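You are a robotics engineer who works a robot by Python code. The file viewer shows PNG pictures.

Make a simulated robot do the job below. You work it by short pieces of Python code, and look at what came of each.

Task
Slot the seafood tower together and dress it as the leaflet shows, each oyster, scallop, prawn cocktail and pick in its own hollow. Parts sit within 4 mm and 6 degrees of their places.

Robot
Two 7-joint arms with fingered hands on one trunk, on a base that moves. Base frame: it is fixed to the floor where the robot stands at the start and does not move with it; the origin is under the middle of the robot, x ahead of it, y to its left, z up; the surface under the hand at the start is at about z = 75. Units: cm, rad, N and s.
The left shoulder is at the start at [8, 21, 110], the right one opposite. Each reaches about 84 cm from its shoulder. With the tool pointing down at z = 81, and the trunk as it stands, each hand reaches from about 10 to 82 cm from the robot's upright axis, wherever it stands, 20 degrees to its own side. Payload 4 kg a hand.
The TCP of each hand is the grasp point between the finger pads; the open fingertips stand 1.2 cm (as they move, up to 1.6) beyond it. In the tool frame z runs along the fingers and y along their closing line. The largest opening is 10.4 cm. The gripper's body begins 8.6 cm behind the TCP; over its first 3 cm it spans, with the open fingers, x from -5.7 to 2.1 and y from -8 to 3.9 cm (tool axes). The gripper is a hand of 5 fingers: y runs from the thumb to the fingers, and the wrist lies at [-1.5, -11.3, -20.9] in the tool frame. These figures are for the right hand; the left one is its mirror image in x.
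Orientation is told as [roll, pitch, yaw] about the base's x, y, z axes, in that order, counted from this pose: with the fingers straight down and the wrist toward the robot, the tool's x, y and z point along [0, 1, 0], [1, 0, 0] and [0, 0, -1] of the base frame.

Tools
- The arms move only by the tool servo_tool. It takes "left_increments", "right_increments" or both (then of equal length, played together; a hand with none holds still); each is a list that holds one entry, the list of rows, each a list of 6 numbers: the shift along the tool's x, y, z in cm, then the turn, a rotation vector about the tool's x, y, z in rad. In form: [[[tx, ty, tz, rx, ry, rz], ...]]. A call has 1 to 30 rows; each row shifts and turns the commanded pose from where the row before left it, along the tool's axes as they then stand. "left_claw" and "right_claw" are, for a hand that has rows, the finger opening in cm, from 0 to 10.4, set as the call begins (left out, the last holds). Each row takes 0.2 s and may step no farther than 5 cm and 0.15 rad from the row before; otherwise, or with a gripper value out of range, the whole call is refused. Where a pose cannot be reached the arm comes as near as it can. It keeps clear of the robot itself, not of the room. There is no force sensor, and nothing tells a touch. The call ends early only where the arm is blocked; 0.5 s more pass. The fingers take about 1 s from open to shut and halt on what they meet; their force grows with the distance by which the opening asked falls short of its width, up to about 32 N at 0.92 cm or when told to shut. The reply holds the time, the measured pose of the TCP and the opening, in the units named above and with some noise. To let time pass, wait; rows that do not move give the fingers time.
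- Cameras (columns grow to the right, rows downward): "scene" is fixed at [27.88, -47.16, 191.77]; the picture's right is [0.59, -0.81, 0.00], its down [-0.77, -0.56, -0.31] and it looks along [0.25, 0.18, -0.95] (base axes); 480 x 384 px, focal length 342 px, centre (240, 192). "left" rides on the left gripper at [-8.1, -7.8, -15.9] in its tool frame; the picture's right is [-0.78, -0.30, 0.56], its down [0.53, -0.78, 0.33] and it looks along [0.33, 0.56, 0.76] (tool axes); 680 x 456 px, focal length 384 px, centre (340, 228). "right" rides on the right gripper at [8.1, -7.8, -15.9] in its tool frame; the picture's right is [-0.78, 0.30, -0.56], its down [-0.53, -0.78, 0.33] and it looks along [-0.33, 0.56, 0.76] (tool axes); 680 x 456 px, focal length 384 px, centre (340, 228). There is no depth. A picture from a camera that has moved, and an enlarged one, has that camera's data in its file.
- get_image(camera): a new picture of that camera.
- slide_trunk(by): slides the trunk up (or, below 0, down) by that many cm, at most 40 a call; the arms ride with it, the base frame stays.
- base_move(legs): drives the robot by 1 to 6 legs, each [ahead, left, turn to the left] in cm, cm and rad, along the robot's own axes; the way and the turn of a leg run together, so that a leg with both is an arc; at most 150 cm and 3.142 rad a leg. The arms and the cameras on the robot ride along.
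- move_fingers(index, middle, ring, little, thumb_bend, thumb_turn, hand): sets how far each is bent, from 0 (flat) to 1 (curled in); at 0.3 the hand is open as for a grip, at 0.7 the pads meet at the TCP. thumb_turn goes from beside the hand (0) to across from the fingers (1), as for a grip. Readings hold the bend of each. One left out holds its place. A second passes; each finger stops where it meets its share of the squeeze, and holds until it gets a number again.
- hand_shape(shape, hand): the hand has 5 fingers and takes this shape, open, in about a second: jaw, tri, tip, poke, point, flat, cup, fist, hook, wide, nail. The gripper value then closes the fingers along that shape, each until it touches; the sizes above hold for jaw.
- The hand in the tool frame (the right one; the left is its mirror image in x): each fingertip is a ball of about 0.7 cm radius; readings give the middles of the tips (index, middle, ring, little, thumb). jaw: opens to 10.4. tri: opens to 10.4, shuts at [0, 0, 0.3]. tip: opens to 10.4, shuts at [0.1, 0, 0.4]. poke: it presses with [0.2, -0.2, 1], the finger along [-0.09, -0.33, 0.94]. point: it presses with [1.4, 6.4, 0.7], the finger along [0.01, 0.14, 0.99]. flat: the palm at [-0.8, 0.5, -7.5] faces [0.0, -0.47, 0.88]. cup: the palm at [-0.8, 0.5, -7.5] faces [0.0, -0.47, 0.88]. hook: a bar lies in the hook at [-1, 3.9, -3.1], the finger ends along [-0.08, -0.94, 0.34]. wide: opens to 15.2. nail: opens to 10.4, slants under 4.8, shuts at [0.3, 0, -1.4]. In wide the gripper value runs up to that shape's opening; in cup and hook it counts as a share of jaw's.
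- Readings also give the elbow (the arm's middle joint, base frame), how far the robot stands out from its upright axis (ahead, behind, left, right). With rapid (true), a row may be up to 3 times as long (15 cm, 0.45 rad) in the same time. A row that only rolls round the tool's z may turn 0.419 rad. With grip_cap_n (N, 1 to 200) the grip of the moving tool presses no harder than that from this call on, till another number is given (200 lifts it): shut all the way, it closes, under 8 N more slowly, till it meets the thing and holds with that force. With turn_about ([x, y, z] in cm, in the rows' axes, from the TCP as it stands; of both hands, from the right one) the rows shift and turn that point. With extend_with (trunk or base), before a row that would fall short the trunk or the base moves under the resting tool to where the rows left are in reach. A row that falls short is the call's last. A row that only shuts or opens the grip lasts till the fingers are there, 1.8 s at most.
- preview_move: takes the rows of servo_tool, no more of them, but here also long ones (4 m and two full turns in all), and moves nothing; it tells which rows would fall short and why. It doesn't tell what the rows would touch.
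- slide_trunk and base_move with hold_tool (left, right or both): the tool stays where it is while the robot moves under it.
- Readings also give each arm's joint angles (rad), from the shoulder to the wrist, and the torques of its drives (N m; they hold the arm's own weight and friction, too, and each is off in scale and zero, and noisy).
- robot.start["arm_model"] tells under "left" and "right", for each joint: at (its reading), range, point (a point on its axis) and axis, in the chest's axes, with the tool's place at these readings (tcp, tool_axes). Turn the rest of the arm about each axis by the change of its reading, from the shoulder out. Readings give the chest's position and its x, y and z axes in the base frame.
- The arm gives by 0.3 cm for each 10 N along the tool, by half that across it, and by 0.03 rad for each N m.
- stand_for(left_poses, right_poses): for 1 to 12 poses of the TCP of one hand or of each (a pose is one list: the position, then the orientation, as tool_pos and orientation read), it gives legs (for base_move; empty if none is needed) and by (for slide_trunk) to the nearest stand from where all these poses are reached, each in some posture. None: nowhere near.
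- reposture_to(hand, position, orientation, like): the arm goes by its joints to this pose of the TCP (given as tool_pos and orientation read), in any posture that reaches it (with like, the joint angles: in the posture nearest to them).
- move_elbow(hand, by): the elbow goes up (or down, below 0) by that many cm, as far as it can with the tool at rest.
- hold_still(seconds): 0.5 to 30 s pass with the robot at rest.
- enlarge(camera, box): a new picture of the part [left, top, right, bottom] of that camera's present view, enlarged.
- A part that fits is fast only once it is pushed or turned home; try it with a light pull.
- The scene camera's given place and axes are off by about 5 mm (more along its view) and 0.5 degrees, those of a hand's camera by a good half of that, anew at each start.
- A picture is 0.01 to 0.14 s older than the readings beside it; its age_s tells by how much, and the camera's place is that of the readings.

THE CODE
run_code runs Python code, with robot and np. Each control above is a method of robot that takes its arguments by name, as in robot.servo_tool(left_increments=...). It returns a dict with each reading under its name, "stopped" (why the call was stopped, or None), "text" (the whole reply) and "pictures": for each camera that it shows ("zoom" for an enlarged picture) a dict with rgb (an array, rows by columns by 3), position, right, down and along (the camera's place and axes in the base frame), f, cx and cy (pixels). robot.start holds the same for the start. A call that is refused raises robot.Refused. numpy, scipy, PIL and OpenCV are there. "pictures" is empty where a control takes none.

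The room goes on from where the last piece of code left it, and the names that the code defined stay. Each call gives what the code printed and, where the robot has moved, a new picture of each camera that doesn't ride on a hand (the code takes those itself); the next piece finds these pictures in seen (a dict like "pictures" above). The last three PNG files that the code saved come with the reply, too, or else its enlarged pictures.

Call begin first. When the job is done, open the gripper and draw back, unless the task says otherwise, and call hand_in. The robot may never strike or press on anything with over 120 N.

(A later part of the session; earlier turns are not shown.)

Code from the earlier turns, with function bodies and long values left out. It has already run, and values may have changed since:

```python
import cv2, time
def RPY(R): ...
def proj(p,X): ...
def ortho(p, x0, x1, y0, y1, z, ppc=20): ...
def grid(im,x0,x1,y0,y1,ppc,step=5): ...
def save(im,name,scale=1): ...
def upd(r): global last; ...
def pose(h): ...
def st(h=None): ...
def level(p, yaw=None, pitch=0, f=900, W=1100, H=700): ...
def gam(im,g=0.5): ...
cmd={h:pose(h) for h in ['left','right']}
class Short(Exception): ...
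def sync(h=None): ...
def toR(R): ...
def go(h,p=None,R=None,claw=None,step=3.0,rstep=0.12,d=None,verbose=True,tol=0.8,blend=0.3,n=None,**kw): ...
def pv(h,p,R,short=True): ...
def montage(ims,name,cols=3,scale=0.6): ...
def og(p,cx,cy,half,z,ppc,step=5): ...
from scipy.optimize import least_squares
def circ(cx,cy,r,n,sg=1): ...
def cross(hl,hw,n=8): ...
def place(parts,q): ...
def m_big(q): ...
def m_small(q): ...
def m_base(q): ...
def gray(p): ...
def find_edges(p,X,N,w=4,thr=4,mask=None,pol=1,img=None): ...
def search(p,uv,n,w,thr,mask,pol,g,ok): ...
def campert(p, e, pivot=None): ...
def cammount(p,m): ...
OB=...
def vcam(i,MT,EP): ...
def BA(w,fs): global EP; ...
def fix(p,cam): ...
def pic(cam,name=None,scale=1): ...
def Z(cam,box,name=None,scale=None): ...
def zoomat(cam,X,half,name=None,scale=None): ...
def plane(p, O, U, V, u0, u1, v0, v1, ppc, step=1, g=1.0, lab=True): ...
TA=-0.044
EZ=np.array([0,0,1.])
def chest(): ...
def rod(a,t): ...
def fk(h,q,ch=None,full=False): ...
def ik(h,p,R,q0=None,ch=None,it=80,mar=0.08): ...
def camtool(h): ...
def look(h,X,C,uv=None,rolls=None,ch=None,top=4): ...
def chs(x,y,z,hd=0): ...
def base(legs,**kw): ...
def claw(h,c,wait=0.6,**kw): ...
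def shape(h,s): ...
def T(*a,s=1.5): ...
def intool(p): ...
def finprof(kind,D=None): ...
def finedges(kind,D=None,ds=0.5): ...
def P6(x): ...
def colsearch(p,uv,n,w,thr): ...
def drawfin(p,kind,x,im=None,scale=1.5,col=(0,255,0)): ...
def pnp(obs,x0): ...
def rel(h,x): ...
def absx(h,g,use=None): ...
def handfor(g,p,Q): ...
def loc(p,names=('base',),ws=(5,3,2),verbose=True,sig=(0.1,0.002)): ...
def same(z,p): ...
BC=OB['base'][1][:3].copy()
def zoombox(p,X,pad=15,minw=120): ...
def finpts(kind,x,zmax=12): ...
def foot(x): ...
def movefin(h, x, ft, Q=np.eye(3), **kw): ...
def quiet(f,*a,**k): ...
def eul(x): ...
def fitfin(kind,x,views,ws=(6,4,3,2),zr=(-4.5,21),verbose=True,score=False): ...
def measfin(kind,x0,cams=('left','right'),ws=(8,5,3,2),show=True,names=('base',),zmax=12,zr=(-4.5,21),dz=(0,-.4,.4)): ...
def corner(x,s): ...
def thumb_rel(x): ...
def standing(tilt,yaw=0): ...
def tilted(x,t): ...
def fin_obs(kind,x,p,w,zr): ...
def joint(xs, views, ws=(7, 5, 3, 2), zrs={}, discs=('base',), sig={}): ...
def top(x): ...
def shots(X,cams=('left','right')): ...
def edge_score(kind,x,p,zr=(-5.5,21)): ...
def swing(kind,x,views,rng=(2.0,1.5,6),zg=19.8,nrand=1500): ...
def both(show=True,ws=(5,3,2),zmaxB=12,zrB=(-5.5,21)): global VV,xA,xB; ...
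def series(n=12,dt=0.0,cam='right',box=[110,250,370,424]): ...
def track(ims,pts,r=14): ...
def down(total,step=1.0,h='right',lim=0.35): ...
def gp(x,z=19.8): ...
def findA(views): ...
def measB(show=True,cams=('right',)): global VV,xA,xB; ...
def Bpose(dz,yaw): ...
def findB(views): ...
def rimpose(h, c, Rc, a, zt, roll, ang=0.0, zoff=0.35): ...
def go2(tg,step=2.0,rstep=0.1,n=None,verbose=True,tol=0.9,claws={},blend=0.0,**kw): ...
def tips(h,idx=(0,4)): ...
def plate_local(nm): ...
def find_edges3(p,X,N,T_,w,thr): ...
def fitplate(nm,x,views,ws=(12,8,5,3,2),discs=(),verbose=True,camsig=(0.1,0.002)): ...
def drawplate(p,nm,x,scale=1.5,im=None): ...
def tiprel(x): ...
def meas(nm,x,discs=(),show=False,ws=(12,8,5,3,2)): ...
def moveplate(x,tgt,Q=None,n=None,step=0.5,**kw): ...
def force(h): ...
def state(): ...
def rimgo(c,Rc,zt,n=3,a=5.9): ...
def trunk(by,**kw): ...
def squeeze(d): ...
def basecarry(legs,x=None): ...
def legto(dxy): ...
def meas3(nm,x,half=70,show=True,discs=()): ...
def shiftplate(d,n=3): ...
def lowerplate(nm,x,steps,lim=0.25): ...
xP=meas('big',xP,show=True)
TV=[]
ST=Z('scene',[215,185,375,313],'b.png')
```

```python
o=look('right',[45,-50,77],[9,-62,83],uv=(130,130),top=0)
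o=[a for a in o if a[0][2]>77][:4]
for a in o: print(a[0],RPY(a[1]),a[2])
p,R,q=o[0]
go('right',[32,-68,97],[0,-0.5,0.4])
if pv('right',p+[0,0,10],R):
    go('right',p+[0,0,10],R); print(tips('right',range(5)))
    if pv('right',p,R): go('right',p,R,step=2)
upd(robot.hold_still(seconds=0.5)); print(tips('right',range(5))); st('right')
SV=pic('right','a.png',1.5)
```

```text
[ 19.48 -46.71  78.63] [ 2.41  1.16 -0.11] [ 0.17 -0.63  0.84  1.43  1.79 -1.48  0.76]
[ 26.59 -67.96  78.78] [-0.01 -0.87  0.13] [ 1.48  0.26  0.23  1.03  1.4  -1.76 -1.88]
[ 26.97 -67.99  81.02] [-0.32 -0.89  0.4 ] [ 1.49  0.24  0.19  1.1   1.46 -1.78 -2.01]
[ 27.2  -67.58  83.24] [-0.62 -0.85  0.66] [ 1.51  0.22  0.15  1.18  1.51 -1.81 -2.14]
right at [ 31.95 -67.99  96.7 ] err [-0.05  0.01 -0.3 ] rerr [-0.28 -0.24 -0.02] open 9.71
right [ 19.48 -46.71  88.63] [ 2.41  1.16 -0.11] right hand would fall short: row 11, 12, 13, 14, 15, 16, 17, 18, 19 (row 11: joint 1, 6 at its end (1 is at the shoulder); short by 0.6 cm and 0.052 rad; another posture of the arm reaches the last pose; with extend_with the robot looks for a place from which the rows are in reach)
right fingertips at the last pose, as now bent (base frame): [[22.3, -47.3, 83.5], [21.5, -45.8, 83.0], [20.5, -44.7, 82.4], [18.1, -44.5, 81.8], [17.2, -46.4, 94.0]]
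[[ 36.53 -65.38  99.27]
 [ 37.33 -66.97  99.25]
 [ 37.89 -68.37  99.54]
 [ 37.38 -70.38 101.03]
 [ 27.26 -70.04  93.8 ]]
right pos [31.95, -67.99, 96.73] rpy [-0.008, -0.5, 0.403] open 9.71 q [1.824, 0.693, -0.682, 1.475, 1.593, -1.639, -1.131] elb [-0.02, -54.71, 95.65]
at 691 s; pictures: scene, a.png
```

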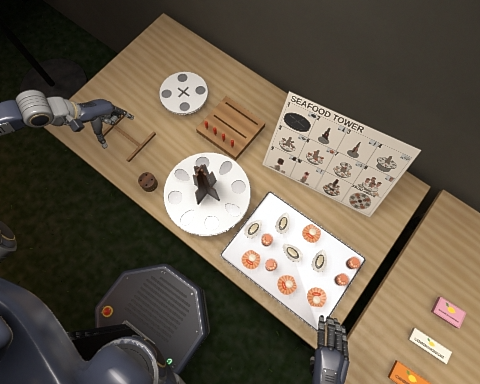

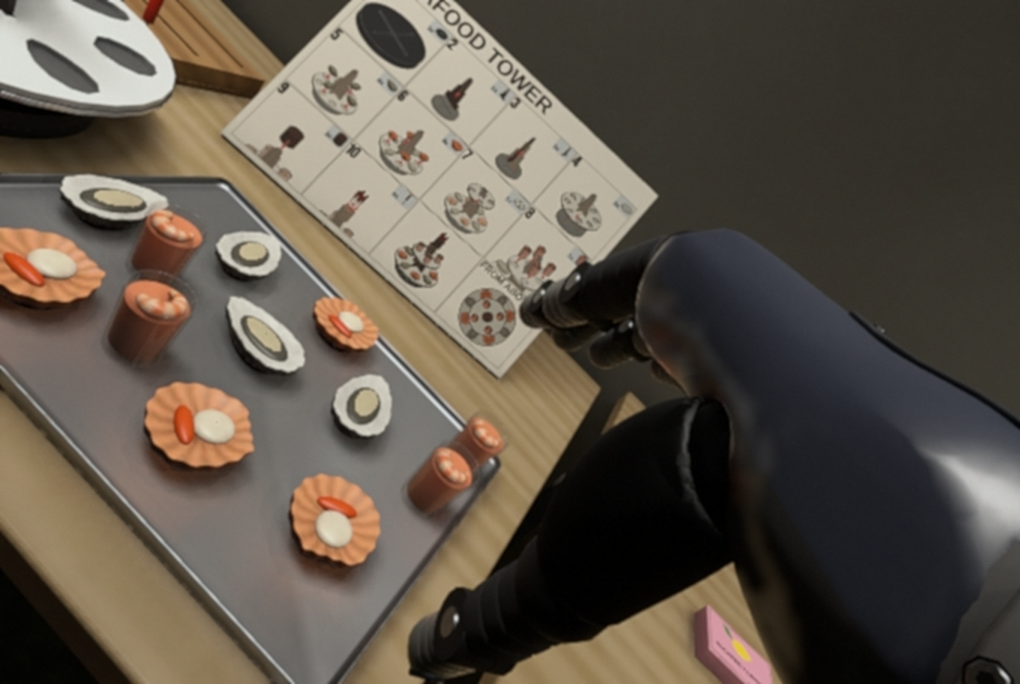

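```python
p,R,q=o[1]
if pv('right',p+[0,0,10],R):
    go('right',p+[0,0,10],R)
    if pv('right',p,R): go('right',p,R,step=2)
upd(robot.hold_still(seconds=0.5)); print(tips('right',range(5))); st('right')
SV=pic('right'); print(SV['position'])
for X,nm,hf in [([41.5,-56,77],'a.png',55),([50,-47,77],'b.png',55),([56,-67,78],'c.png',55)]:
    z=zoomat('right',X,hf); d=np.array(X)-z['position']
    l=level(z,yaw=np.arctan2(d[1],d[0]),pitch=np.arcsin(d[2]/np.linalg.norm(d)),f=3000,W=1000,H=600); save(gam(l['rgb'],0.7),nm)
```

```text
right at [ 26.64 -67.67  88.81] err [0.05 0.29 0.03] rerr [-0.28 -0.    0.11] open 9.71
right at [ 26.6  -68.11  78.79] err [ 0.01 -0.15  0.01] rerr [-0.28 -0.    0.11] open 9.71
[[ 30.47 -66.97  82.98]
 [ 30.8  -68.72  83.01]
 [ 30.86 -70.24  83.28]
 [ 29.37 -72.08  84.21]
 [ 22.95 -68.63  74.13]]
right pos [26.62, -68.09, 78.72] rpy [-0.014, -0.871, 0.131] open 9.71 q [1.655, 0.251, -0.023, 1.03, 1.478, -1.716, -1.881] elb [4.85, -43.09, 90.03]
[  8.98 -62.08  82.94]
at 701 s; pictures: scene, a.png, b.png, c.png
```

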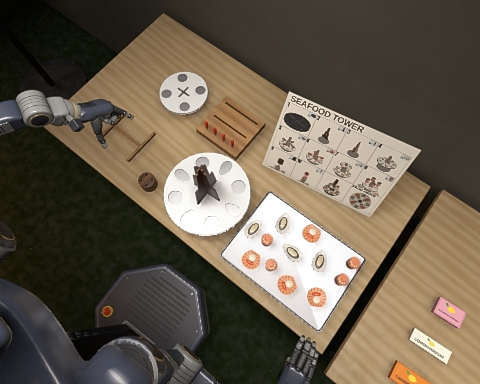

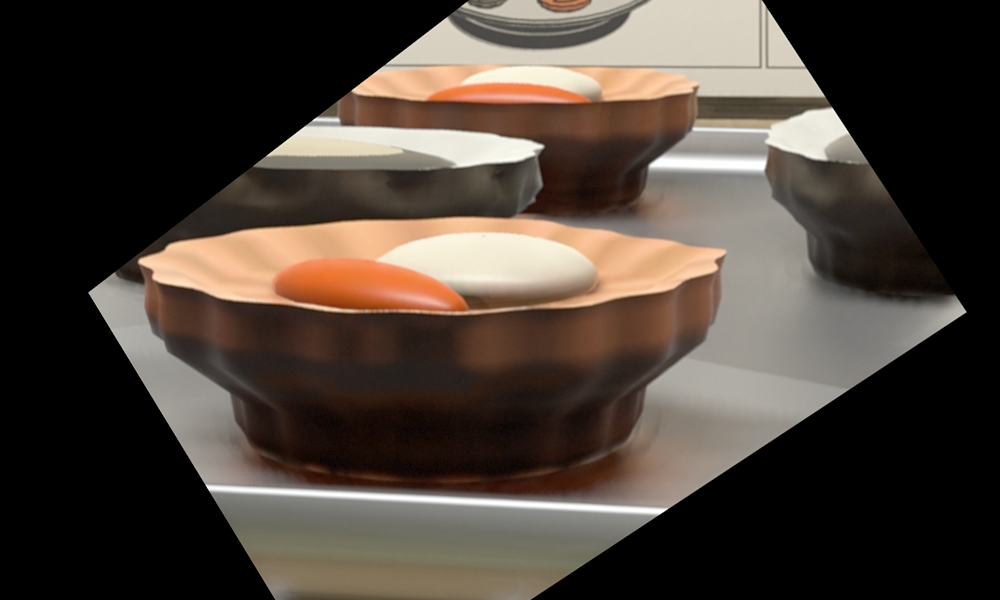

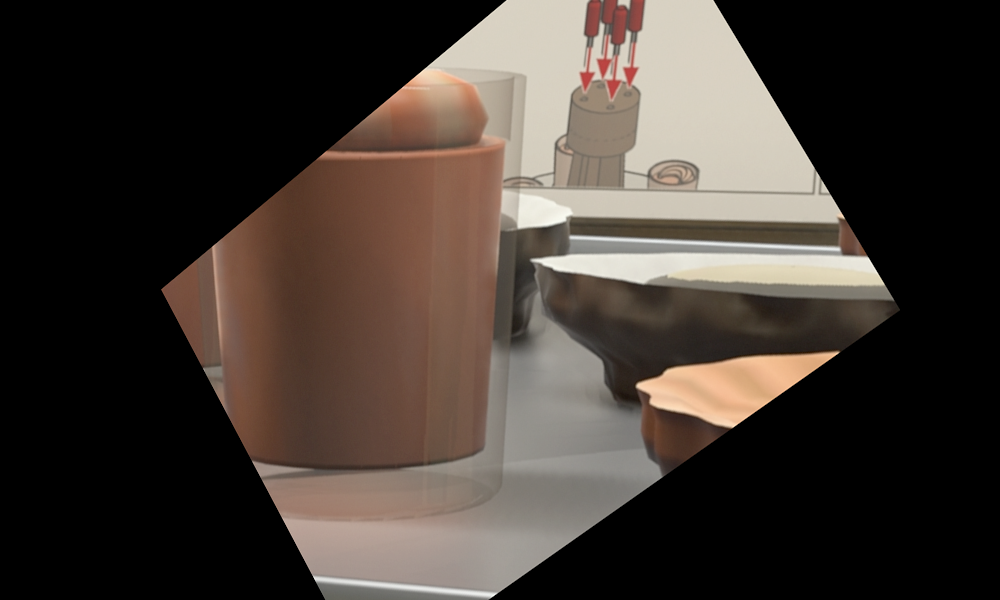

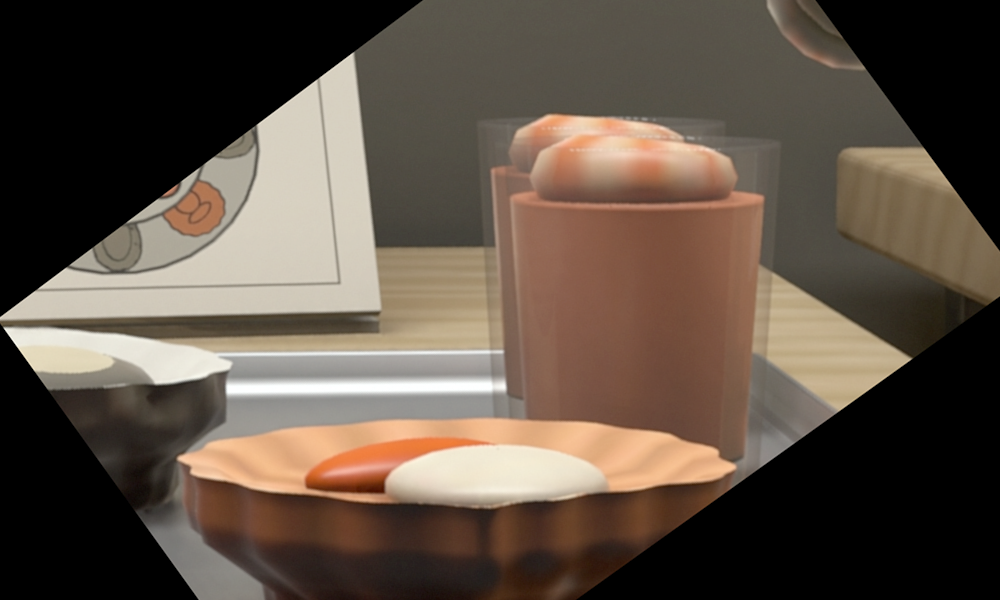

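```python
go('right',d=[0,0,12]); go('right',[36,-66,100],[0,-0.3,0.2])
S1=Z('scene',[222,205,302,269]);S2=Z('scene',[265,210,345,274]);S3=Z('scene',[230,240,310,304]);S4=Z('scene',[290,245,370,309])
save(grid(ortho(ST,35,67,-75,-31,77.3,26),35,67,-75,-31,26,2),'a.png')
def oc(p,c,half,z,ppc=60,ang=0,step=1,g=1.0):
    X=np.array([np.cos(ang),np.sin(ang),0]);Y=np.array([-X[1],X[0],0]); return plane(p,[c[0],c[1],z],-Y,X,-half,half,-half,half,ppc,step,g)
montage([oc(p,[51.2,-51.8],5,77.3,45) for p in [S2,TV[0],TV[2],TV[3]]]+[oc(p,[60.2,-53.4],5,77.3,45) for p in [S2,TV[0],TV[2],TV[3]]],'b.png',4,0.8)
```

```text
right at [ 26.59 -67.95  90.7 ] err [-0.    0.06 -0.08] rerr [-0.26  0.22 -0.14] open 9.71
right at [ 36.34 -65.96  99.63] err [ 0.34  0.04 -0.37] rerr [0.05 0.3  0.15] open 9.71
at 707 s; pictures: scene, a.png, b.png
```

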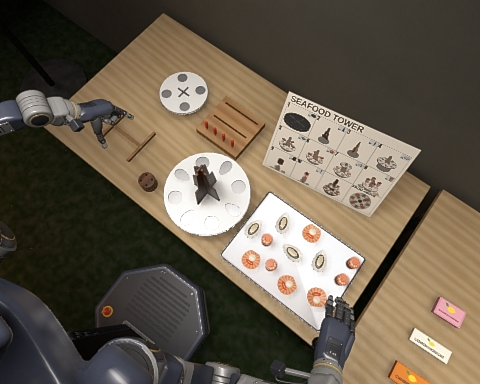

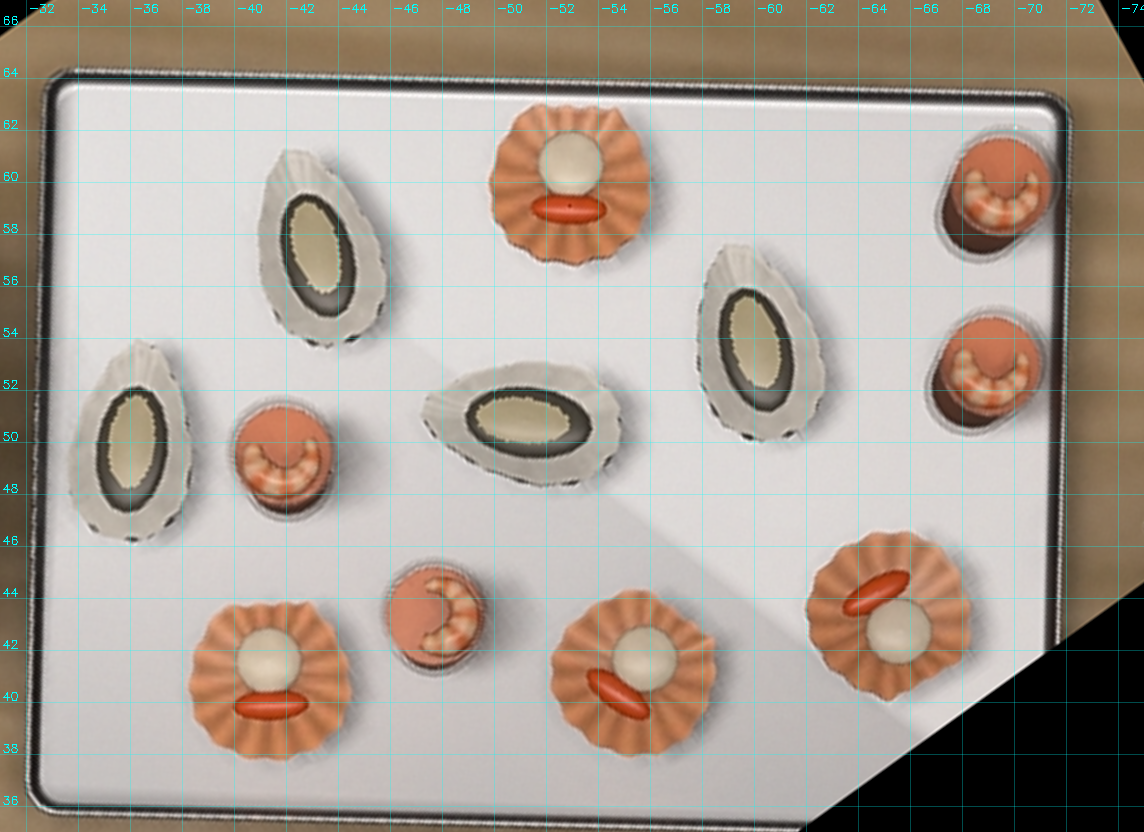

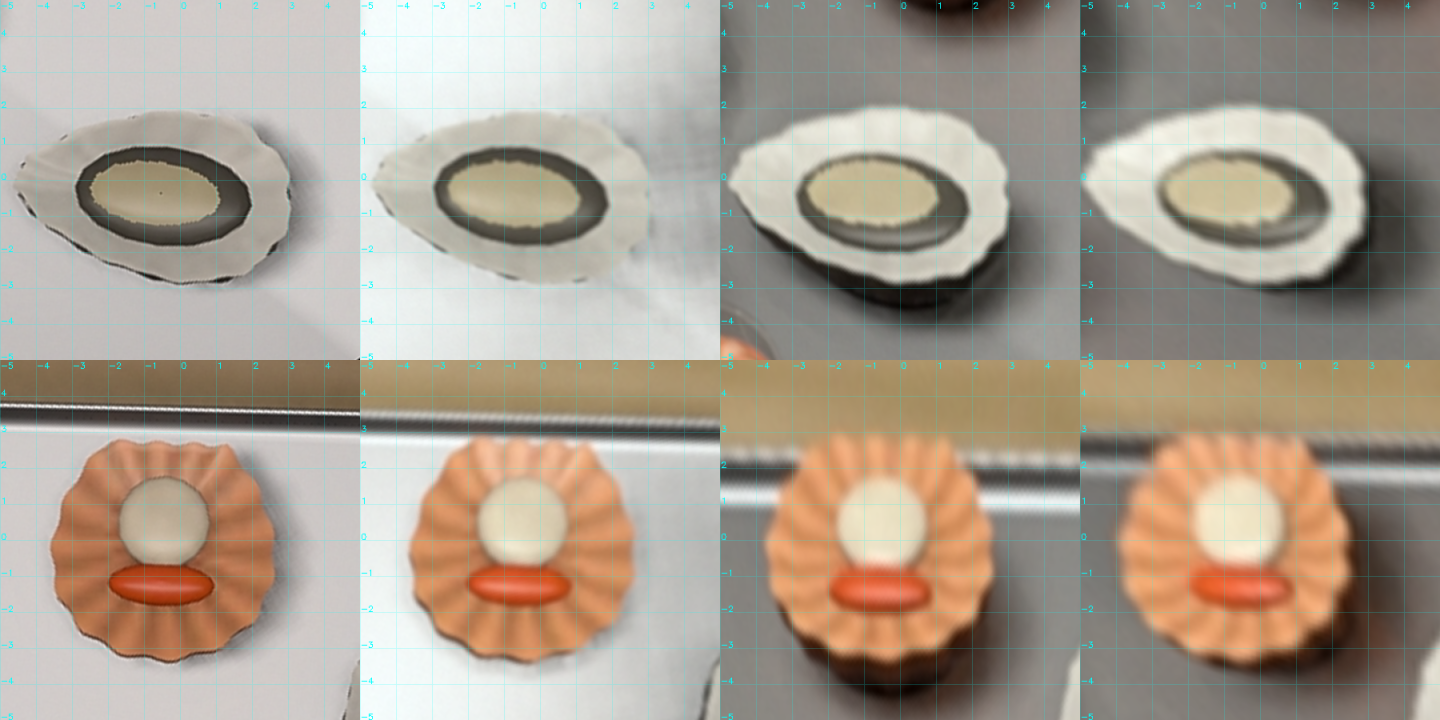

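```python
def handspheres(h,shape_,a):
    A=[1.05,2.75,5.9]
    def I(*pts): pts=np.array(pts); return np.array([np.interp(a,A,pts[:,0]),np.interp(a,A,pts[:,1])])
    def chain(P,Rr,tag):
        out=[]
        for i in range(len(P)-1):
            n=int(np.linalg.norm(P[i+1]-P[i])/0.8)+1
            for f in np.arange(n)/n: out.append([*(P[i]*(1-f)+P[i+1]*f),Rr[i]*(1-f)+Rr[i+1]*f,tag])
        out.append([*P[-1],Rr[-1],tag]); return out
    def P3(x,yz): return np.array([x,yz[0],-yz[1]])
    S=[]
    S+=chain([P3(0,(-a,-.3)),P3(0,I((-2.1,1.5),(-3.8,1.55),(-5.5,1.8))),P3(.3,I((-3.3,4.8),(-4.2,5.1),(-4.3,5))),P3(.7,I((-2.8,7.2),(-3.3,7.3),(-3.3,7.3))),P3(.8,(-2.9,9.6))],[.73,.88,1.05,1.5,1.2],1)
    xi={'tip':0.0,'tri':0.87,'jaw':0.6}[shape_]
    S+=chain([P3(xi,(a,-.35)),P3(xi,I((1.9,.75),(3.6,.75),(5.2,.9))),P3((xi+.7)/2,I((2.8,3.2),(4.2,3.3),(4.5,3.4))),P3(.7,(3,7.9))],[.72,.78,.88,1.0],1)
    def curl(x0,x1,dz): return chain([P3(x1,(-.7,5.5+dz)),P3(x1,(-.3,3.9+dz)),P3((x0+x1)/2,(2.2,3.5+dz)),P3(x0,(3.2,7.8))],[.7,.75,.85,1.0],0)
    def ext(x,x0,dz=0): return chain([P3(x,(a,-.35+dz)),P3(x,I((2.8,.5+dz),(4.3,.55+dz),(6.5,1.15+dz))),P3((x+x0)/2,I((3.9,3.0+dz),(5.1,3.3+dz),(6.3,4+dz))),P3(x0,(3.4,8))],[.72,.78,.88,1.0],1)
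    S+=curl(-1.1,-.9,-.8) if shape_=='tip' else ext(-.87 if shape_=='tri' else -1.1,-1.1)
    S+=(ext(-2.75,-2.9,.35)+ext(-4.2,-4.5,1.6)) if shape_=='jaw' else curl(-2.9,-2.5,0)+curl(-4.5,-3.6,.7)
    for x in (-4.2,-2.5,-.8,.6): S+=chain([P3(x,(2.3,8.6)),P3(x*.7-.45,(-4.8,11.8))],[1.5,2.1],0)
    S+=[[-1.5,-5.8,-13.6,3.6,0],[-1.5,-8.5,-17,4.7,0],[-1.5,-11.3,-20.9,5.5,0]]
    S+=chain([np.array([8.6,-8.6,-17.0]),np.array([2,-8,-16.5])],[2.4,1.2],0)
    S=np.array(S)
    if h=='left': S[:,0]*=-1
    return S
def sd_cyl(X,c,r,z0,z1):
    a=np.linalg.norm(X[:,:2]-np.array(c[:2]),axis=1)-r; b=np.maximum(z0-X[:,2],X[:,2]-z1)
    return np.minimum(np.maximum(a,b),0)+np.hypot(np.maximum(a,0),np.maximum(b,0))
def sd_box(X,c,hw,R=np.eye(3)):
    q=np.abs((X-np.array(c))@R)-np.array(hw); return np.minimum(q.max(1),0)+np.linalg.norm(np.maximum(q,0),axis=1)
IT={'O1':[50.0,-36.1,77.35,-3],'O2':[57.3,-43.2,77.35,11],'O3':[50.8,-51.3,77.35,86],'O4':[53.7,-60.1,77.35,9],
    'S1':[40.8,-41.4,77.35,0],'S2':[59.9,-52.9,77.35,-1],'S3':[41.1,-55.4,77.35,-35],'S4':[43.3,-65.2,77.35,-150],
    'C1':[49.1,-42.0,80.3,0],'C2':[42.9,-47.7,80.3,0],'C3':[59.0,-69.1,80.3,0],'C4':[52.3,-68.7,80.3,0]}
EXTRA={}
def world(X,skip=()):
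    D={}
    for k,(x,y,z,a) in IT.items():
        if k in skip: continue
        u=np.array([np.cos(np.radians(a)),np.sin(np.radians(a))]);c=np.array([x,y])
        if k[0]=='O': D[k]=np.min([sd_cyl(X,c+u*t,r,z-2,z) for t,r in [(-1.3,2.35),(0,2.3),(1.3,1.9),(2.7,1.15)]],0)
        if k[0]=='S': D[k]=sd_cyl(X,c,3.15,z-2,z)
        if k[0]=='C': D[k]=sd_cyl(X,c,2.2,z-5,z+.1)
    D['table']=X[:,2]-75.3
    RT=rod(EZ,TA); tc=np.array([49.55,-52.1,75.6])
    D['tray']=np.min([sd_box(X,tc+RT@o,hw,RT) for o,hw in [([14.1,0,0],[.3,19.8,.7]),([-14.1,0,0],[.3,19.8,.7]),([0,19.5,0],[14.4,.3,.7]),([0,-19.5,0],[14.4,.3,.7])]],0)
    D['big']=sd_cyl(X,BC,14.8,80.95,82.0)
    D['fins']=np.min([sd_box(X,[BC[0],BC[1],(z0+z1)/2],[*(hw if k else hw[::-1]),(z1-z0)/2]) for k in (0,1) for hw,z0,z1 in [([.3,5.25],81,85),([.3,4.9],85,88),([.3,4.65],88,91.5),([.3,2.8],91.5,96),([.3,2.5],96,101.5),([.3,1.3],101.5,103.1)]],0)
    D['leaflet']=sd_box(X,[84,-45.5,85],[9,22.5,11],rod(EZ,0.14))
    for k,f in EXTRA.items():
        if k not in skip: D[k]=f(X)
    return D
def clear(h,p,R,shape_,a,skip=(),up=0,n=3):
    S=handspheres(h,shape_,a); X=S[:,:3]@toR(R).T+p; r=S[:,3]
    if up: X=np.vstack([X+[0,0,z] for z in np.arange(0,up+.1,1.0)]); r=np.tile(r,len(X)//len(r))
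    D={k:float((v-r).min()) for k,v in world(X,skip).items()}
    return sorted([(round(v,2),k) for k,v in D.items()])[:n]
for bx,by,bz in [(0,-25,118),(0,-10,118)]:
  for p in [[39,-16.5,84],[61,-16.5,84],[50,-27.5,84],[50,-5.5,84],[52,-45,78],[50,-62,78]]:
    row=[]; 
    for sgn in (1,-1):
        q=ik('right',p,[0,0,0],q0=[1,1,-1.2,1.7,1.1,-1.4,.6],ch=chs(bx,by,bz))[0]; lastok=None
        for y in np.arange(0,200,10)*sgn:
            q,e,m,pts=ik('right',p,[0,0,np.radians(y)],q0=q,ch=chs(bx,by,bz),it=25)
            if e>0.01: break
            lastok=y
        row.append(lastok)
    print((bx,by,bz),p,row)
```

```text
(0, -25, 118) [39, -16.5, 84] [np.int64(190), np.int64(-80)]
(0, -25, 118) [61, -16.5, 84] [np.int64(90), np.int64(-50)]
(0, -25, 118) [50, -27.5, 84] [np.int64(190), np.int64(-120)]
(0, -25, 118) [50, -5.5, 84] [np.int64(120), np.int64(-40)]
(0, -25, 118) [52, -45, 78] [np.int64(170), np.int64(-170)]
(0, -25, 118) [50, -62, 78] [np.int64(150), np.int64(-190)]
(0, -10, 118) [39, -16.5, 84] [np.int64(190), np.int64(-70)]
(0, -10, 118) [61, -16.5, 84] [np.int64(100), np.int64(-90)]
(0, -10, 118) [50, -27.5, 84] [np.int64(190), np.int64(-120)]
(0, -10, 118) [50, -5.5, 84] [np.int64(160), np.int64(-110)]
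(0, -10, 118) [52, -45, 78] [np.int64(120), np.int64(-170)]
(0, -10, 118) [50, -62, 78] [np.int64(60), np.int64(-150)]
at 707 s; pictures: none, as the robot has not moved
```

```python
import inspect
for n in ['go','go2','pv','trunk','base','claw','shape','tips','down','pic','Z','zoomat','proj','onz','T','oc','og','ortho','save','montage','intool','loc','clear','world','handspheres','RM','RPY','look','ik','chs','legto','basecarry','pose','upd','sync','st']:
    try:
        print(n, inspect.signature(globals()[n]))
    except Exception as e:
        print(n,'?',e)
print(IT)
print(OB)
st()
p=pic('scene','a',2)
```

```text
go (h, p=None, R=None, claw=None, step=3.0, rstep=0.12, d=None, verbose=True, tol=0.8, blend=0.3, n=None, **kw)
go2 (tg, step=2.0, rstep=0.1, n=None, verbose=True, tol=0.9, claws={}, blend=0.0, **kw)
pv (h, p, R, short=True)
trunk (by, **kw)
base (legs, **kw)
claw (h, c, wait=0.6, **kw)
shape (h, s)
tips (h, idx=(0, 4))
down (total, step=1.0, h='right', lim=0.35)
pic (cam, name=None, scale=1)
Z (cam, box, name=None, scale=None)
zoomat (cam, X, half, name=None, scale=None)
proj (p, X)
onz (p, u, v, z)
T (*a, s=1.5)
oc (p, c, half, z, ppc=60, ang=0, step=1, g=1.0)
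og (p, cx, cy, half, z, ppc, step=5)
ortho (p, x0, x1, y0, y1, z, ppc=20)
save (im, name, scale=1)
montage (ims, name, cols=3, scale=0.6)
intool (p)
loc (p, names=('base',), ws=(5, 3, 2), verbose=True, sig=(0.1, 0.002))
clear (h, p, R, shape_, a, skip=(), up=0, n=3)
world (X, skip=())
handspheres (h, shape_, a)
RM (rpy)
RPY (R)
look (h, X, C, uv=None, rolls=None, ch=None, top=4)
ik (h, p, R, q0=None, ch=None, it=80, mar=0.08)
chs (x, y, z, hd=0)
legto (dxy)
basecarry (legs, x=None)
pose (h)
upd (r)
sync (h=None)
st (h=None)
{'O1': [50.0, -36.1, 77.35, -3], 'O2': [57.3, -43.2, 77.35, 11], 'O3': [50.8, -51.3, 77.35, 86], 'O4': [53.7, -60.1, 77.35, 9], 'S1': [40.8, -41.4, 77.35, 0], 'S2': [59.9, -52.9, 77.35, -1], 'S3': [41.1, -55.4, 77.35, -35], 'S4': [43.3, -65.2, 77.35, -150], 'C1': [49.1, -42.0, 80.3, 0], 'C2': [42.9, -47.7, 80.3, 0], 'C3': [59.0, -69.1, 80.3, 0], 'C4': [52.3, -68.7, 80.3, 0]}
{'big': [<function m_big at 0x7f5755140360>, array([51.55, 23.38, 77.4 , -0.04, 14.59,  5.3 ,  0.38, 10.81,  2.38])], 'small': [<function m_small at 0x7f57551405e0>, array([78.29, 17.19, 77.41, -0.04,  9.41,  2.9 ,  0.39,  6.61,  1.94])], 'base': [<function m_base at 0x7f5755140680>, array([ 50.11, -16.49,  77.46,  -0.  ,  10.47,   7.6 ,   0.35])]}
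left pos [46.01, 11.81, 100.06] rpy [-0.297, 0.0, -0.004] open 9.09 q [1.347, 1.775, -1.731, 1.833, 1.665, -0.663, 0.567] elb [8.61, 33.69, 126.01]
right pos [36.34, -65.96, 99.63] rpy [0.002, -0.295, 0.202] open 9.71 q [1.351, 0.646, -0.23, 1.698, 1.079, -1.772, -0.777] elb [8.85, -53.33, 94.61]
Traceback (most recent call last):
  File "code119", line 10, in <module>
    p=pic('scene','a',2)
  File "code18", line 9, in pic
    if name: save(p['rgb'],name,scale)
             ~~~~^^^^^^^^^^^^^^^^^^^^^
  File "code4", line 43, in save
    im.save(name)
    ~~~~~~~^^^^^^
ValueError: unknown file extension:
at 709 s; pictures: none, as the robot has not moved
```

```python
p=pic('scene','a.png',2)
q=zoomat('scene',[50,-45,77],75,'b.png')
r=pic('right','c.png',1.5)
```

```text
at 713 s; pictures: a.png, b.png, c.png
```

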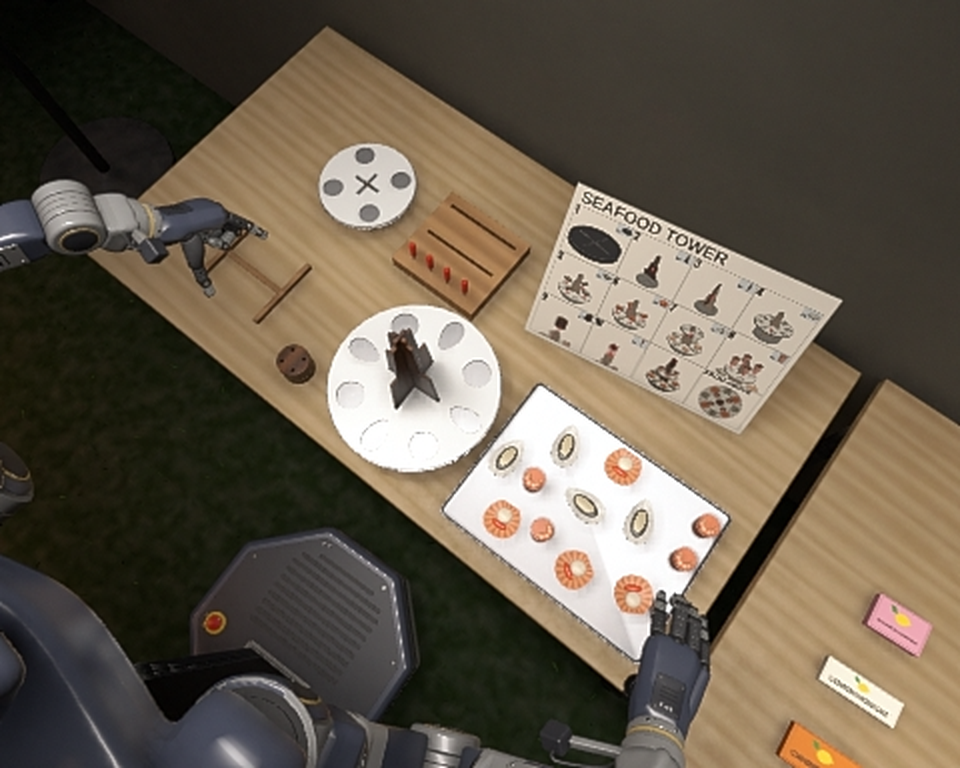

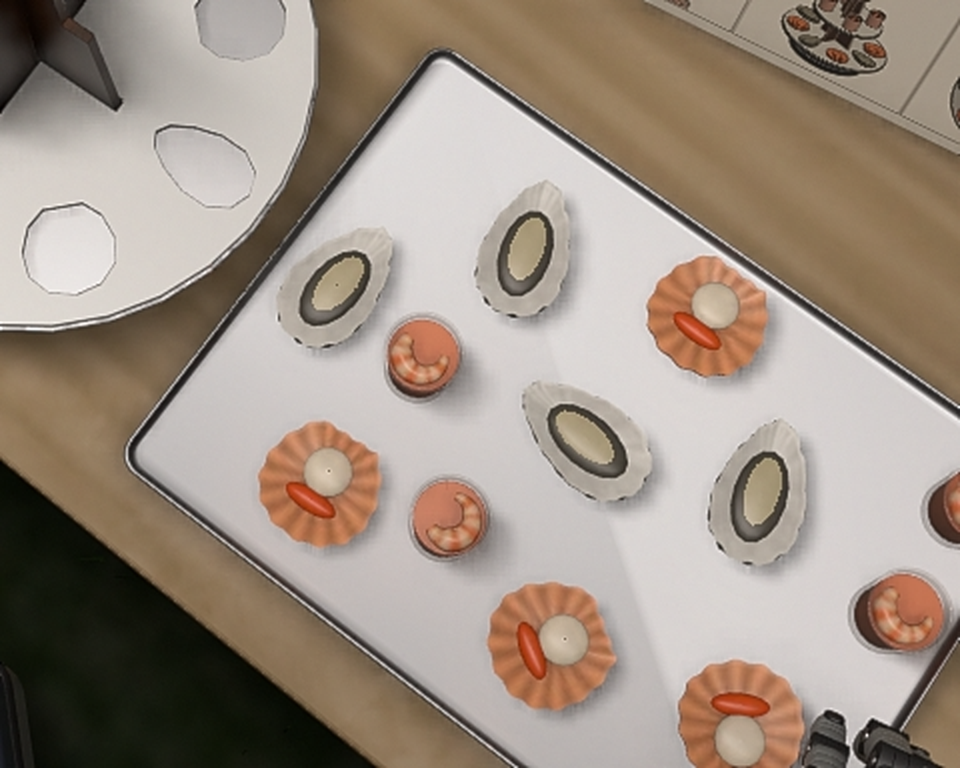

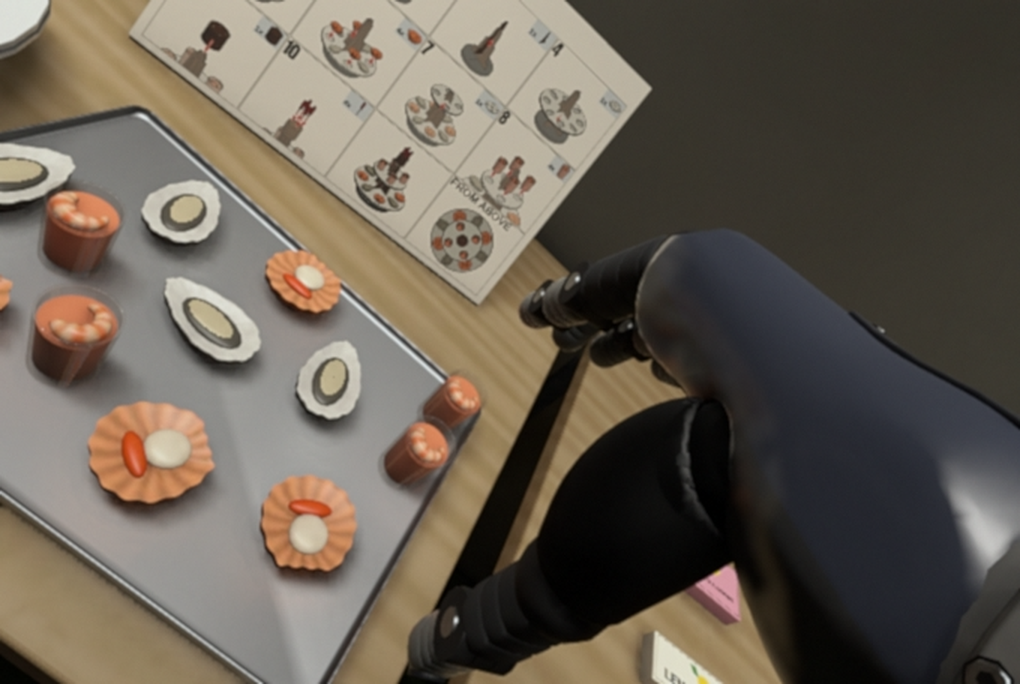

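```python
OB['big'][1][:4]=[50.07,-16.53,82.0,0.014]
q=zoomat('scene',[50.07,-16.53,82],62)
ql=loc(q,('big',))
save(oc(ql,[50.07,-16.53],16,82.0,ppc=32,step=5),'a.png')
SB=ql
```

```text
loc scene [ 0.02  0.02 -0.05  0.01 -0.01  0.01] 185 0.2
at 715 s; pictures: a.png
```

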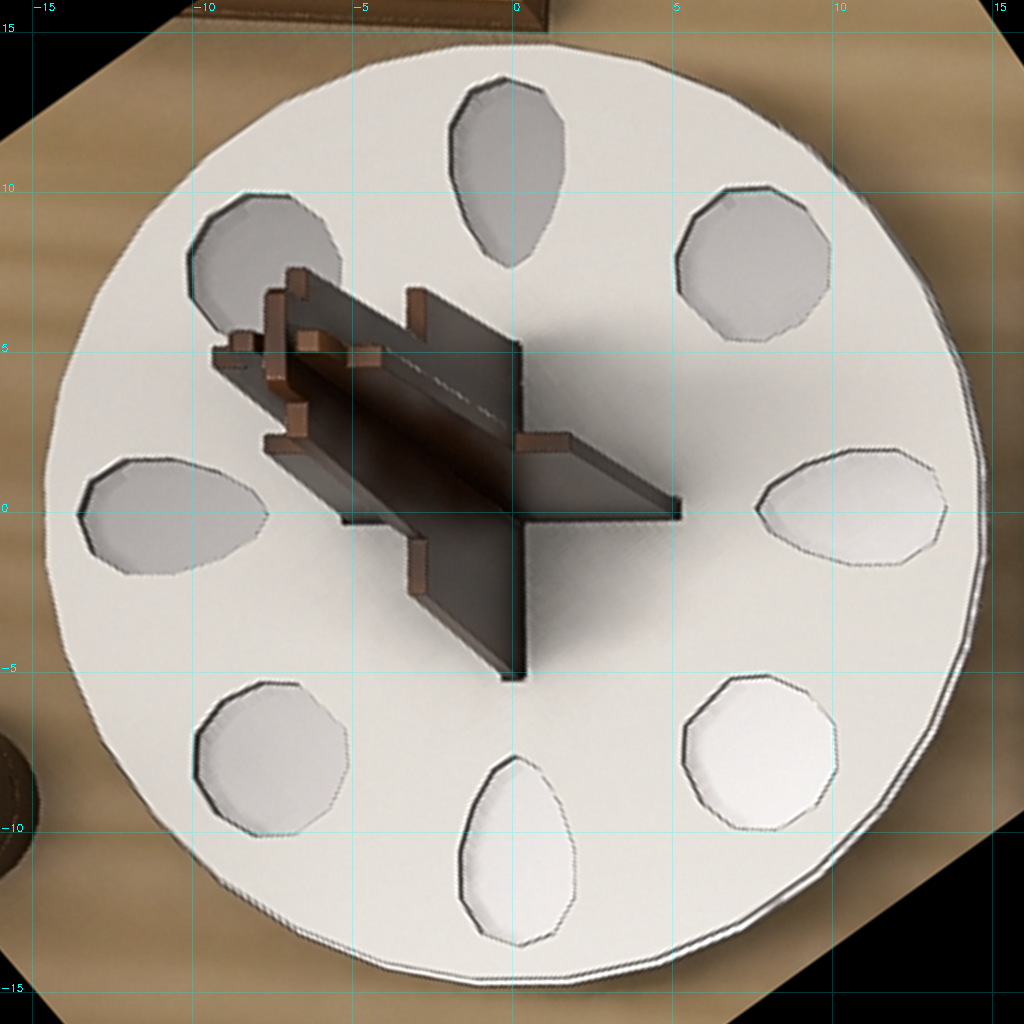

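```python
ZO={}
ims=[]
for k in ['O1','O2','O3','O4']:
    x,y,z,a=IT[k]; ZO[k]=zoomat('scene',[x,y,z],40)
    ims.append(oc(ZO[k],[x,y],5,77.35,ppc=50,ang=np.radians(a),step=1))
montage(ims,'a.png',2,1.0)
ims=[]
for k in ['S1','S2','S3','S4']:
    x,y,z,a=IT[k]; ZO[k]=zoomat('scene',[x,y,z],40)
    ims.append(oc(ZO[k],[x,y],5,77.35,ppc=50,ang=np.radians(a),step=1))
montage(ims,'b.png',2,1.0)
PC=np.array([50.07,-16.53]); PY=0.014
ims=[]
for ang in [180,270,225,315]:
    a=np.radians(ang)+PY; c=PC+10.81*np.array([np.cos(a),np.sin(a)])
    q=zoomat('scene',[*c,82],40); ZO[ang]=q
    ims.append(oc(q,c,5,82,ppc=50,ang=a+np.pi,step=1))
montage(ims,'c.png',2,1.0)
```

```text
at 724 s; pictures: a.png, b.png, c.png
```

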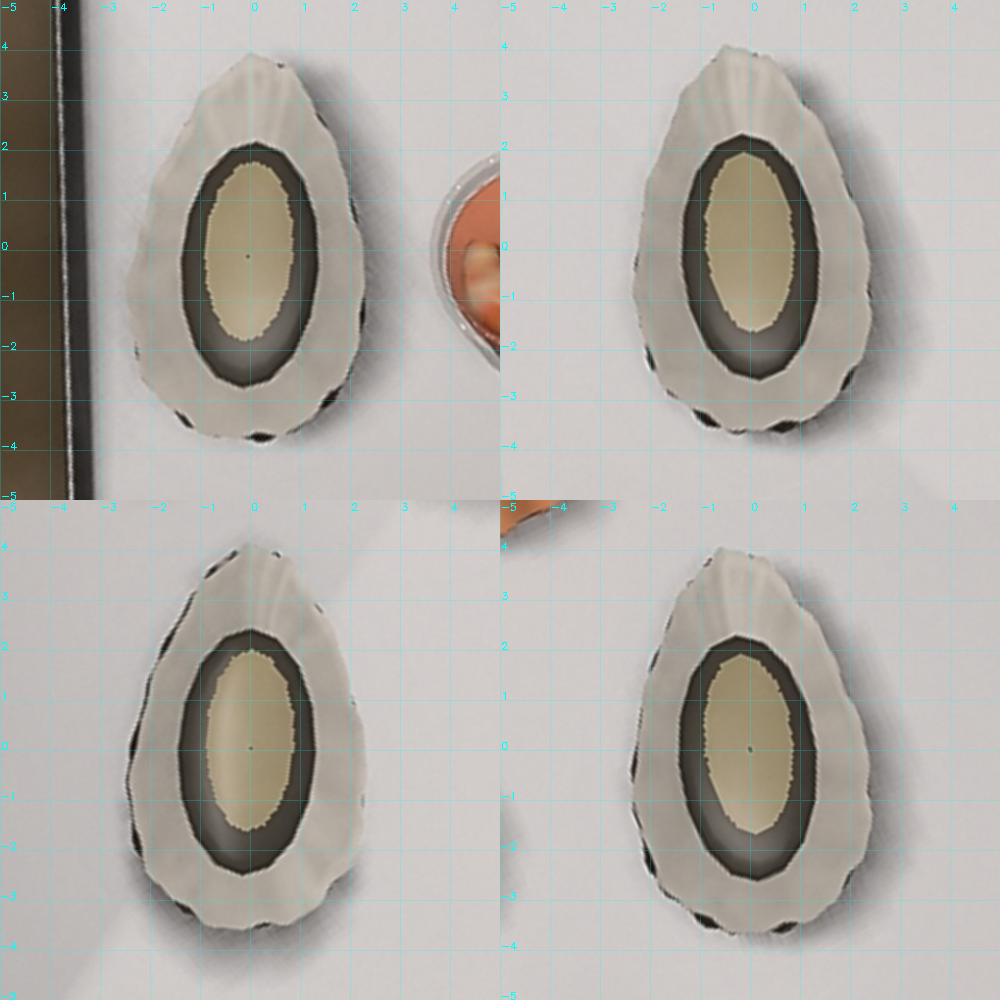

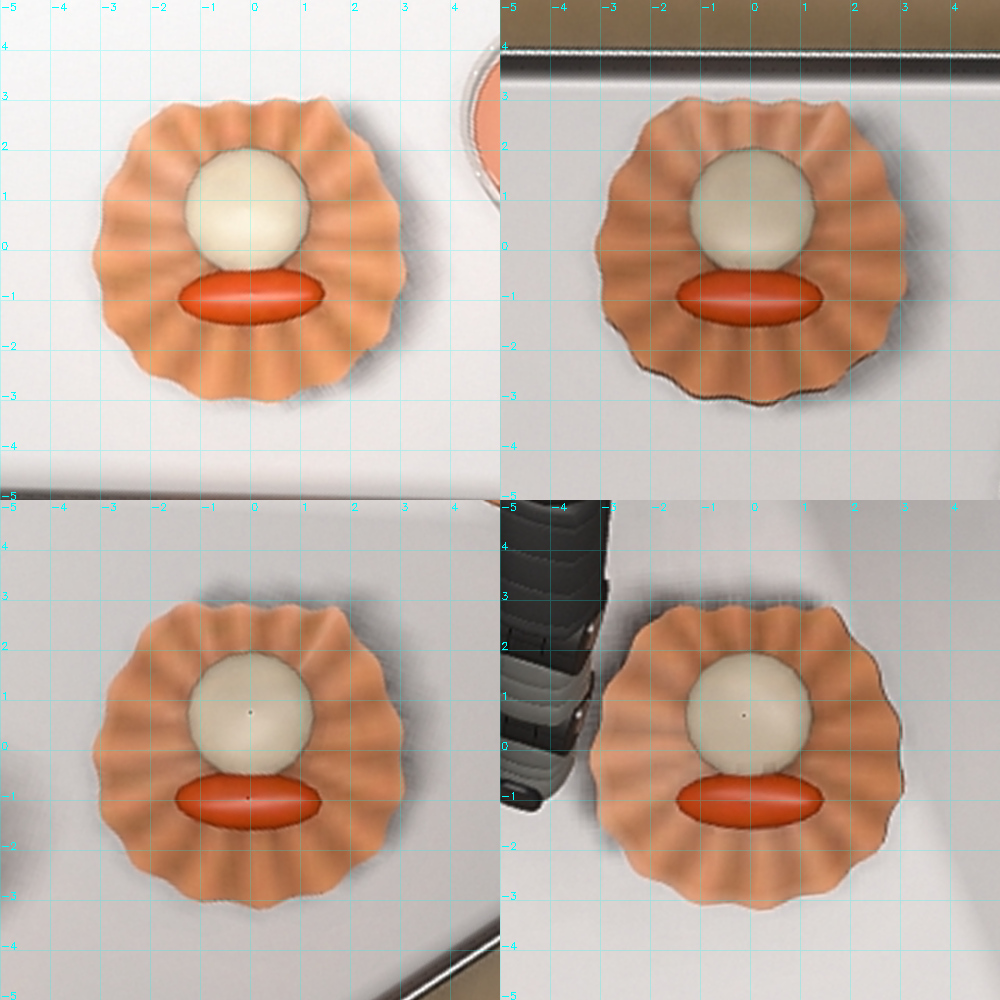

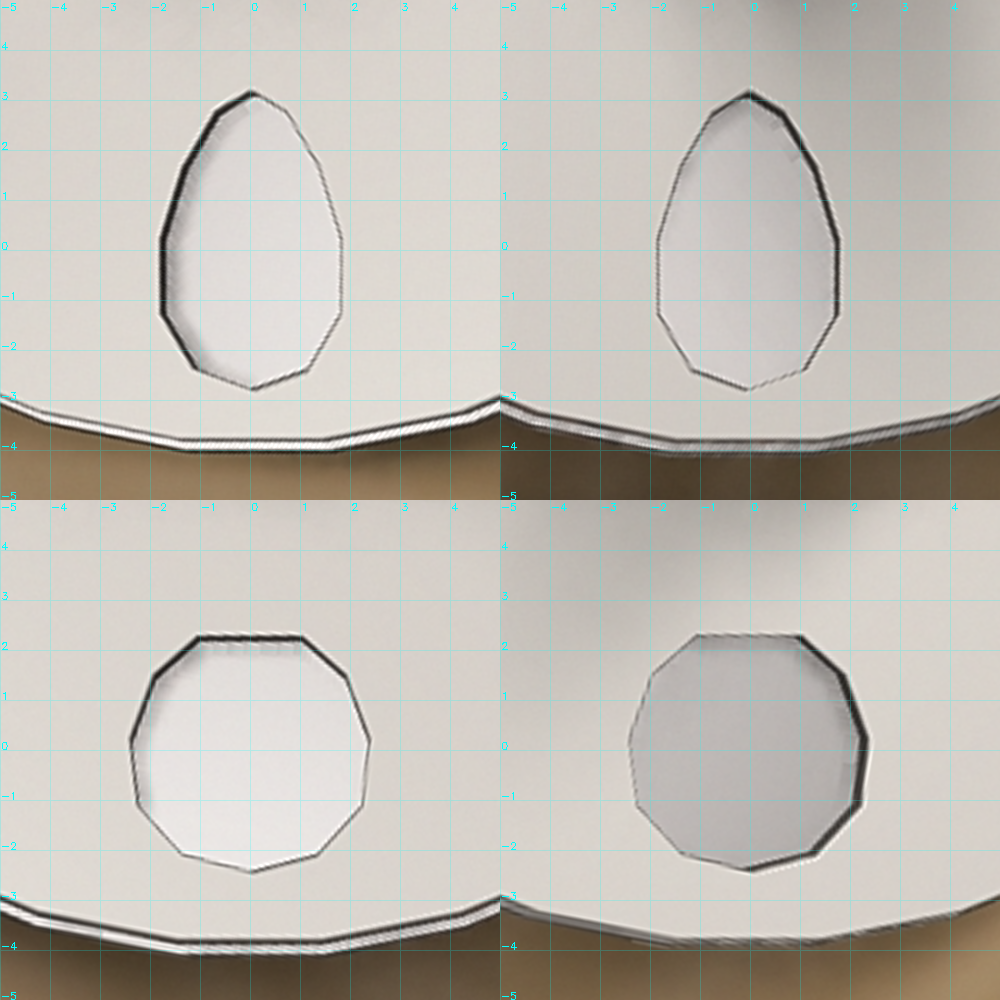

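```python
def ell(s0,a,b,z,n=36,sg=1):
    t=(np.arange(n)+.5)*2*np.pi/n
    X=np.c_[s0+a*np.cos(t),b*np.sin(t),np.full(n,z)]; N=np.c_[b*np.cos(t),a*np.sin(t),0*t]; N/=np.linalg.norm(N,axis=1)[:,None]
    return X,sg*N
def poly(V,z,ds=0.3,sg=1):
    V=np.array(V,float);X=[];N=[]
    for A,B in zip(V,np.roll(V,-1,0)):
        L=np.linalg.norm(B-A);n=max(1,int(L/ds)); t=(B-A)/L
        for f in (np.arange(n)+.5)/n: X.append([*(A+f*(B-A)),z]);N.append([t[1]*sg,-t[0]*sg,0])
    return np.array(X),np.array(N)
def sym(H): H=[tuple(v) for v in H]; return H+[(s,-t) for s,t in H[::-1] if t!=0]
HO=sym([(3.2,0),(2.75,.72),(1.7,1.35),(.2,1.82),(-1.3,1.82),(-2.4,1.15),(-2.82,0)])
HS=sym([(2.3,1.05),(1.5,1.95),(.2,2.4),(-1.1,2.25),(-2.1,1.35),(-2.44,0)])
MO=np.array([-0.07,2.44,1.37,-0.15, 0.19,1.8,0.87,0.2])
def oyster(m=None):
    m=MO if m is None else m
    return [(*ell(*m[:4],40,-1),'g'),(*ell(*m[4:],30,1),'g')]
def Rof(x): return (rod(np.array([1.,0,0]),x[4])@rod(np.array([0,1.,0]),x[5]) if len(x)>4 else np.eye(3))@rod(EZ,x[3])
def chan(p,c):
    if c=='g': return gray(p)
    if 'ch'+c not in p:
        I=cv2.GaussianBlur(p['rgb'].astype(np.float32),(0,0),0.8)
        p['ch'+c]={'o':200*(I[...,0]-I[...,2])/(I.sum(2)/3+25),'r':200*(I[...,0]-I[...,1])/(I.sum(2)/3+25)}[c]
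    return p['ch'+c]
def getobs(model,x,p,wcm,thr=5):
    R=Rof(x); out=[]; ppc=p['f']/np.linalg.norm(x[:3]-p['position'])
    for i,(X,N,c) in enumerate(model):
        ok,E,n=find_edges(p,X@R.T+x[:3],N@R.T,max(2,wcm*ppc),thr,img=chan(p,c))
        out.append((i,ok,E[ok],n[ok],ppc))
    return out
def resid(model,x,p,obs):
    R=Rof(x)
    return np.concatenate([((proj(p,model[i][0][ok]@R.T+x[:3])-E)*n).sum(1)/ppc for i,ok,E,n,ppc in obs])
def fitobj(model,x0,views,sig=(1,1,0.001,0.3),ws=(0.35,0.2,0.12),verbose=True,nm=''):
    x0=np.array(x0,float);x=x0.copy();sig=np.array(sig,float)
    for w in ws:
        O=[getobs(model,x,p,w) for p in views]; fs=w/4
        def res(x):
            r=np.concatenate([resid(model,x,p,o) for p,o in zip(views,O)])
            return np.r_[np.sign(r)*fs*np.sqrt(np.log1p((r/fs)**2))/0.05,(x-x0)/sig]
        s=least_squares(res,x,x_scale=np.minimum(sig,0.1));x=s.x
    r=np.concatenate([resid(model,x,p,o) for p,o in zip(views,O)])
    if verbose: print(nm,x[:3].round(2),np.degrees(x[3:]).round(1),'n',len(r),'med',np.median(np.abs(r)).round(3))
    return x
def drawobj(p,items,name=None,scale=1.5,crop=None):
    im=cv2.resize(p['rgb'],None,fx=scale,fy=scale,interpolation=cv2.INTER_CUBIC)
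    for j,(model,x) in enumerate(items):
        for X,N,c in model:
            for u,v in proj(p,X@Rof(x).T+x[:3])*scale: cv2.circle(im,(int(u),int(v)),1,[(0,255,0),(255,0,0),(0,0,255),(255,0,255)][j%4],-1)
    if name: save(im,name)
    return im
XO={}
for k in ['O1','O2','O3','O4']:
    XO[k]=fitobj(oyster(),[*IT[k][:3],np.radians(IT[k][3])],[ZO[k]],nm=k)
def hpose(ang,r=10.81,z=82.0):
    a=np.radians(ang)+PY; return np.array([*(PC+r*np.array([np.cos(a),np.sin(a)])),z,(a+2*np.pi)%(2*np.pi)-np.pi])
holO=[(*poly(HO,0,sg=-1),'g')]; holS=[(*poly(HS,0,sg=-1),'g')]
for ang in [180,270]: print(hpose(ang)); fitobj(holO,hpose(ang),[ZO[ang]],nm=ang)
for ang in [225,315]: print(hpose(ang)); fitobj(holS,hpose(ang),[ZO[ang]],nm=ang)
montage([drawobj(ZO['O3'],[(oyster(),XO['O3'])]),drawobj(ZO['O1'],[(oyster(),XO['O1'])]),drawobj(ZO[270],[(holO,hpose(270))]),drawobj(ZO[225],[(holS,hpose(225))])],'a.png',2,0.8)
```

```text
O1 [ 49.79 -36.08  77.35] [-6.4] n 70 med 0.01
O2 [ 57.25 -43.22  77.35] [15.] n 70 med 0.01
O3 [ 50.77 -51.28  77.35] [84.1] n 70 med 0.01
O4 [ 53.61 -60.08  77.35] [14.2] n 70 med 0.01
[ 39.26 -16.68  82.     0.01]
180 [ 39.26 -16.72  82.  ] [0.6] n 48 med 0.026
[ 50.22 -27.34  82.     1.58]
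270 [ 50.18 -27.35  82.  ] [90.7] n 48 med 0.026
[ 42.53 -24.28  82.     0.8 ]
225 [ 42.52 -24.3   82.  ] [45.8] n 47 med 0.029
[ 57.82 -24.07  82.     2.37]
315 [ 57.79 -24.09  82.  ] [135.8] n 47 med 0.016
at 724 s; pictures: a.png
```

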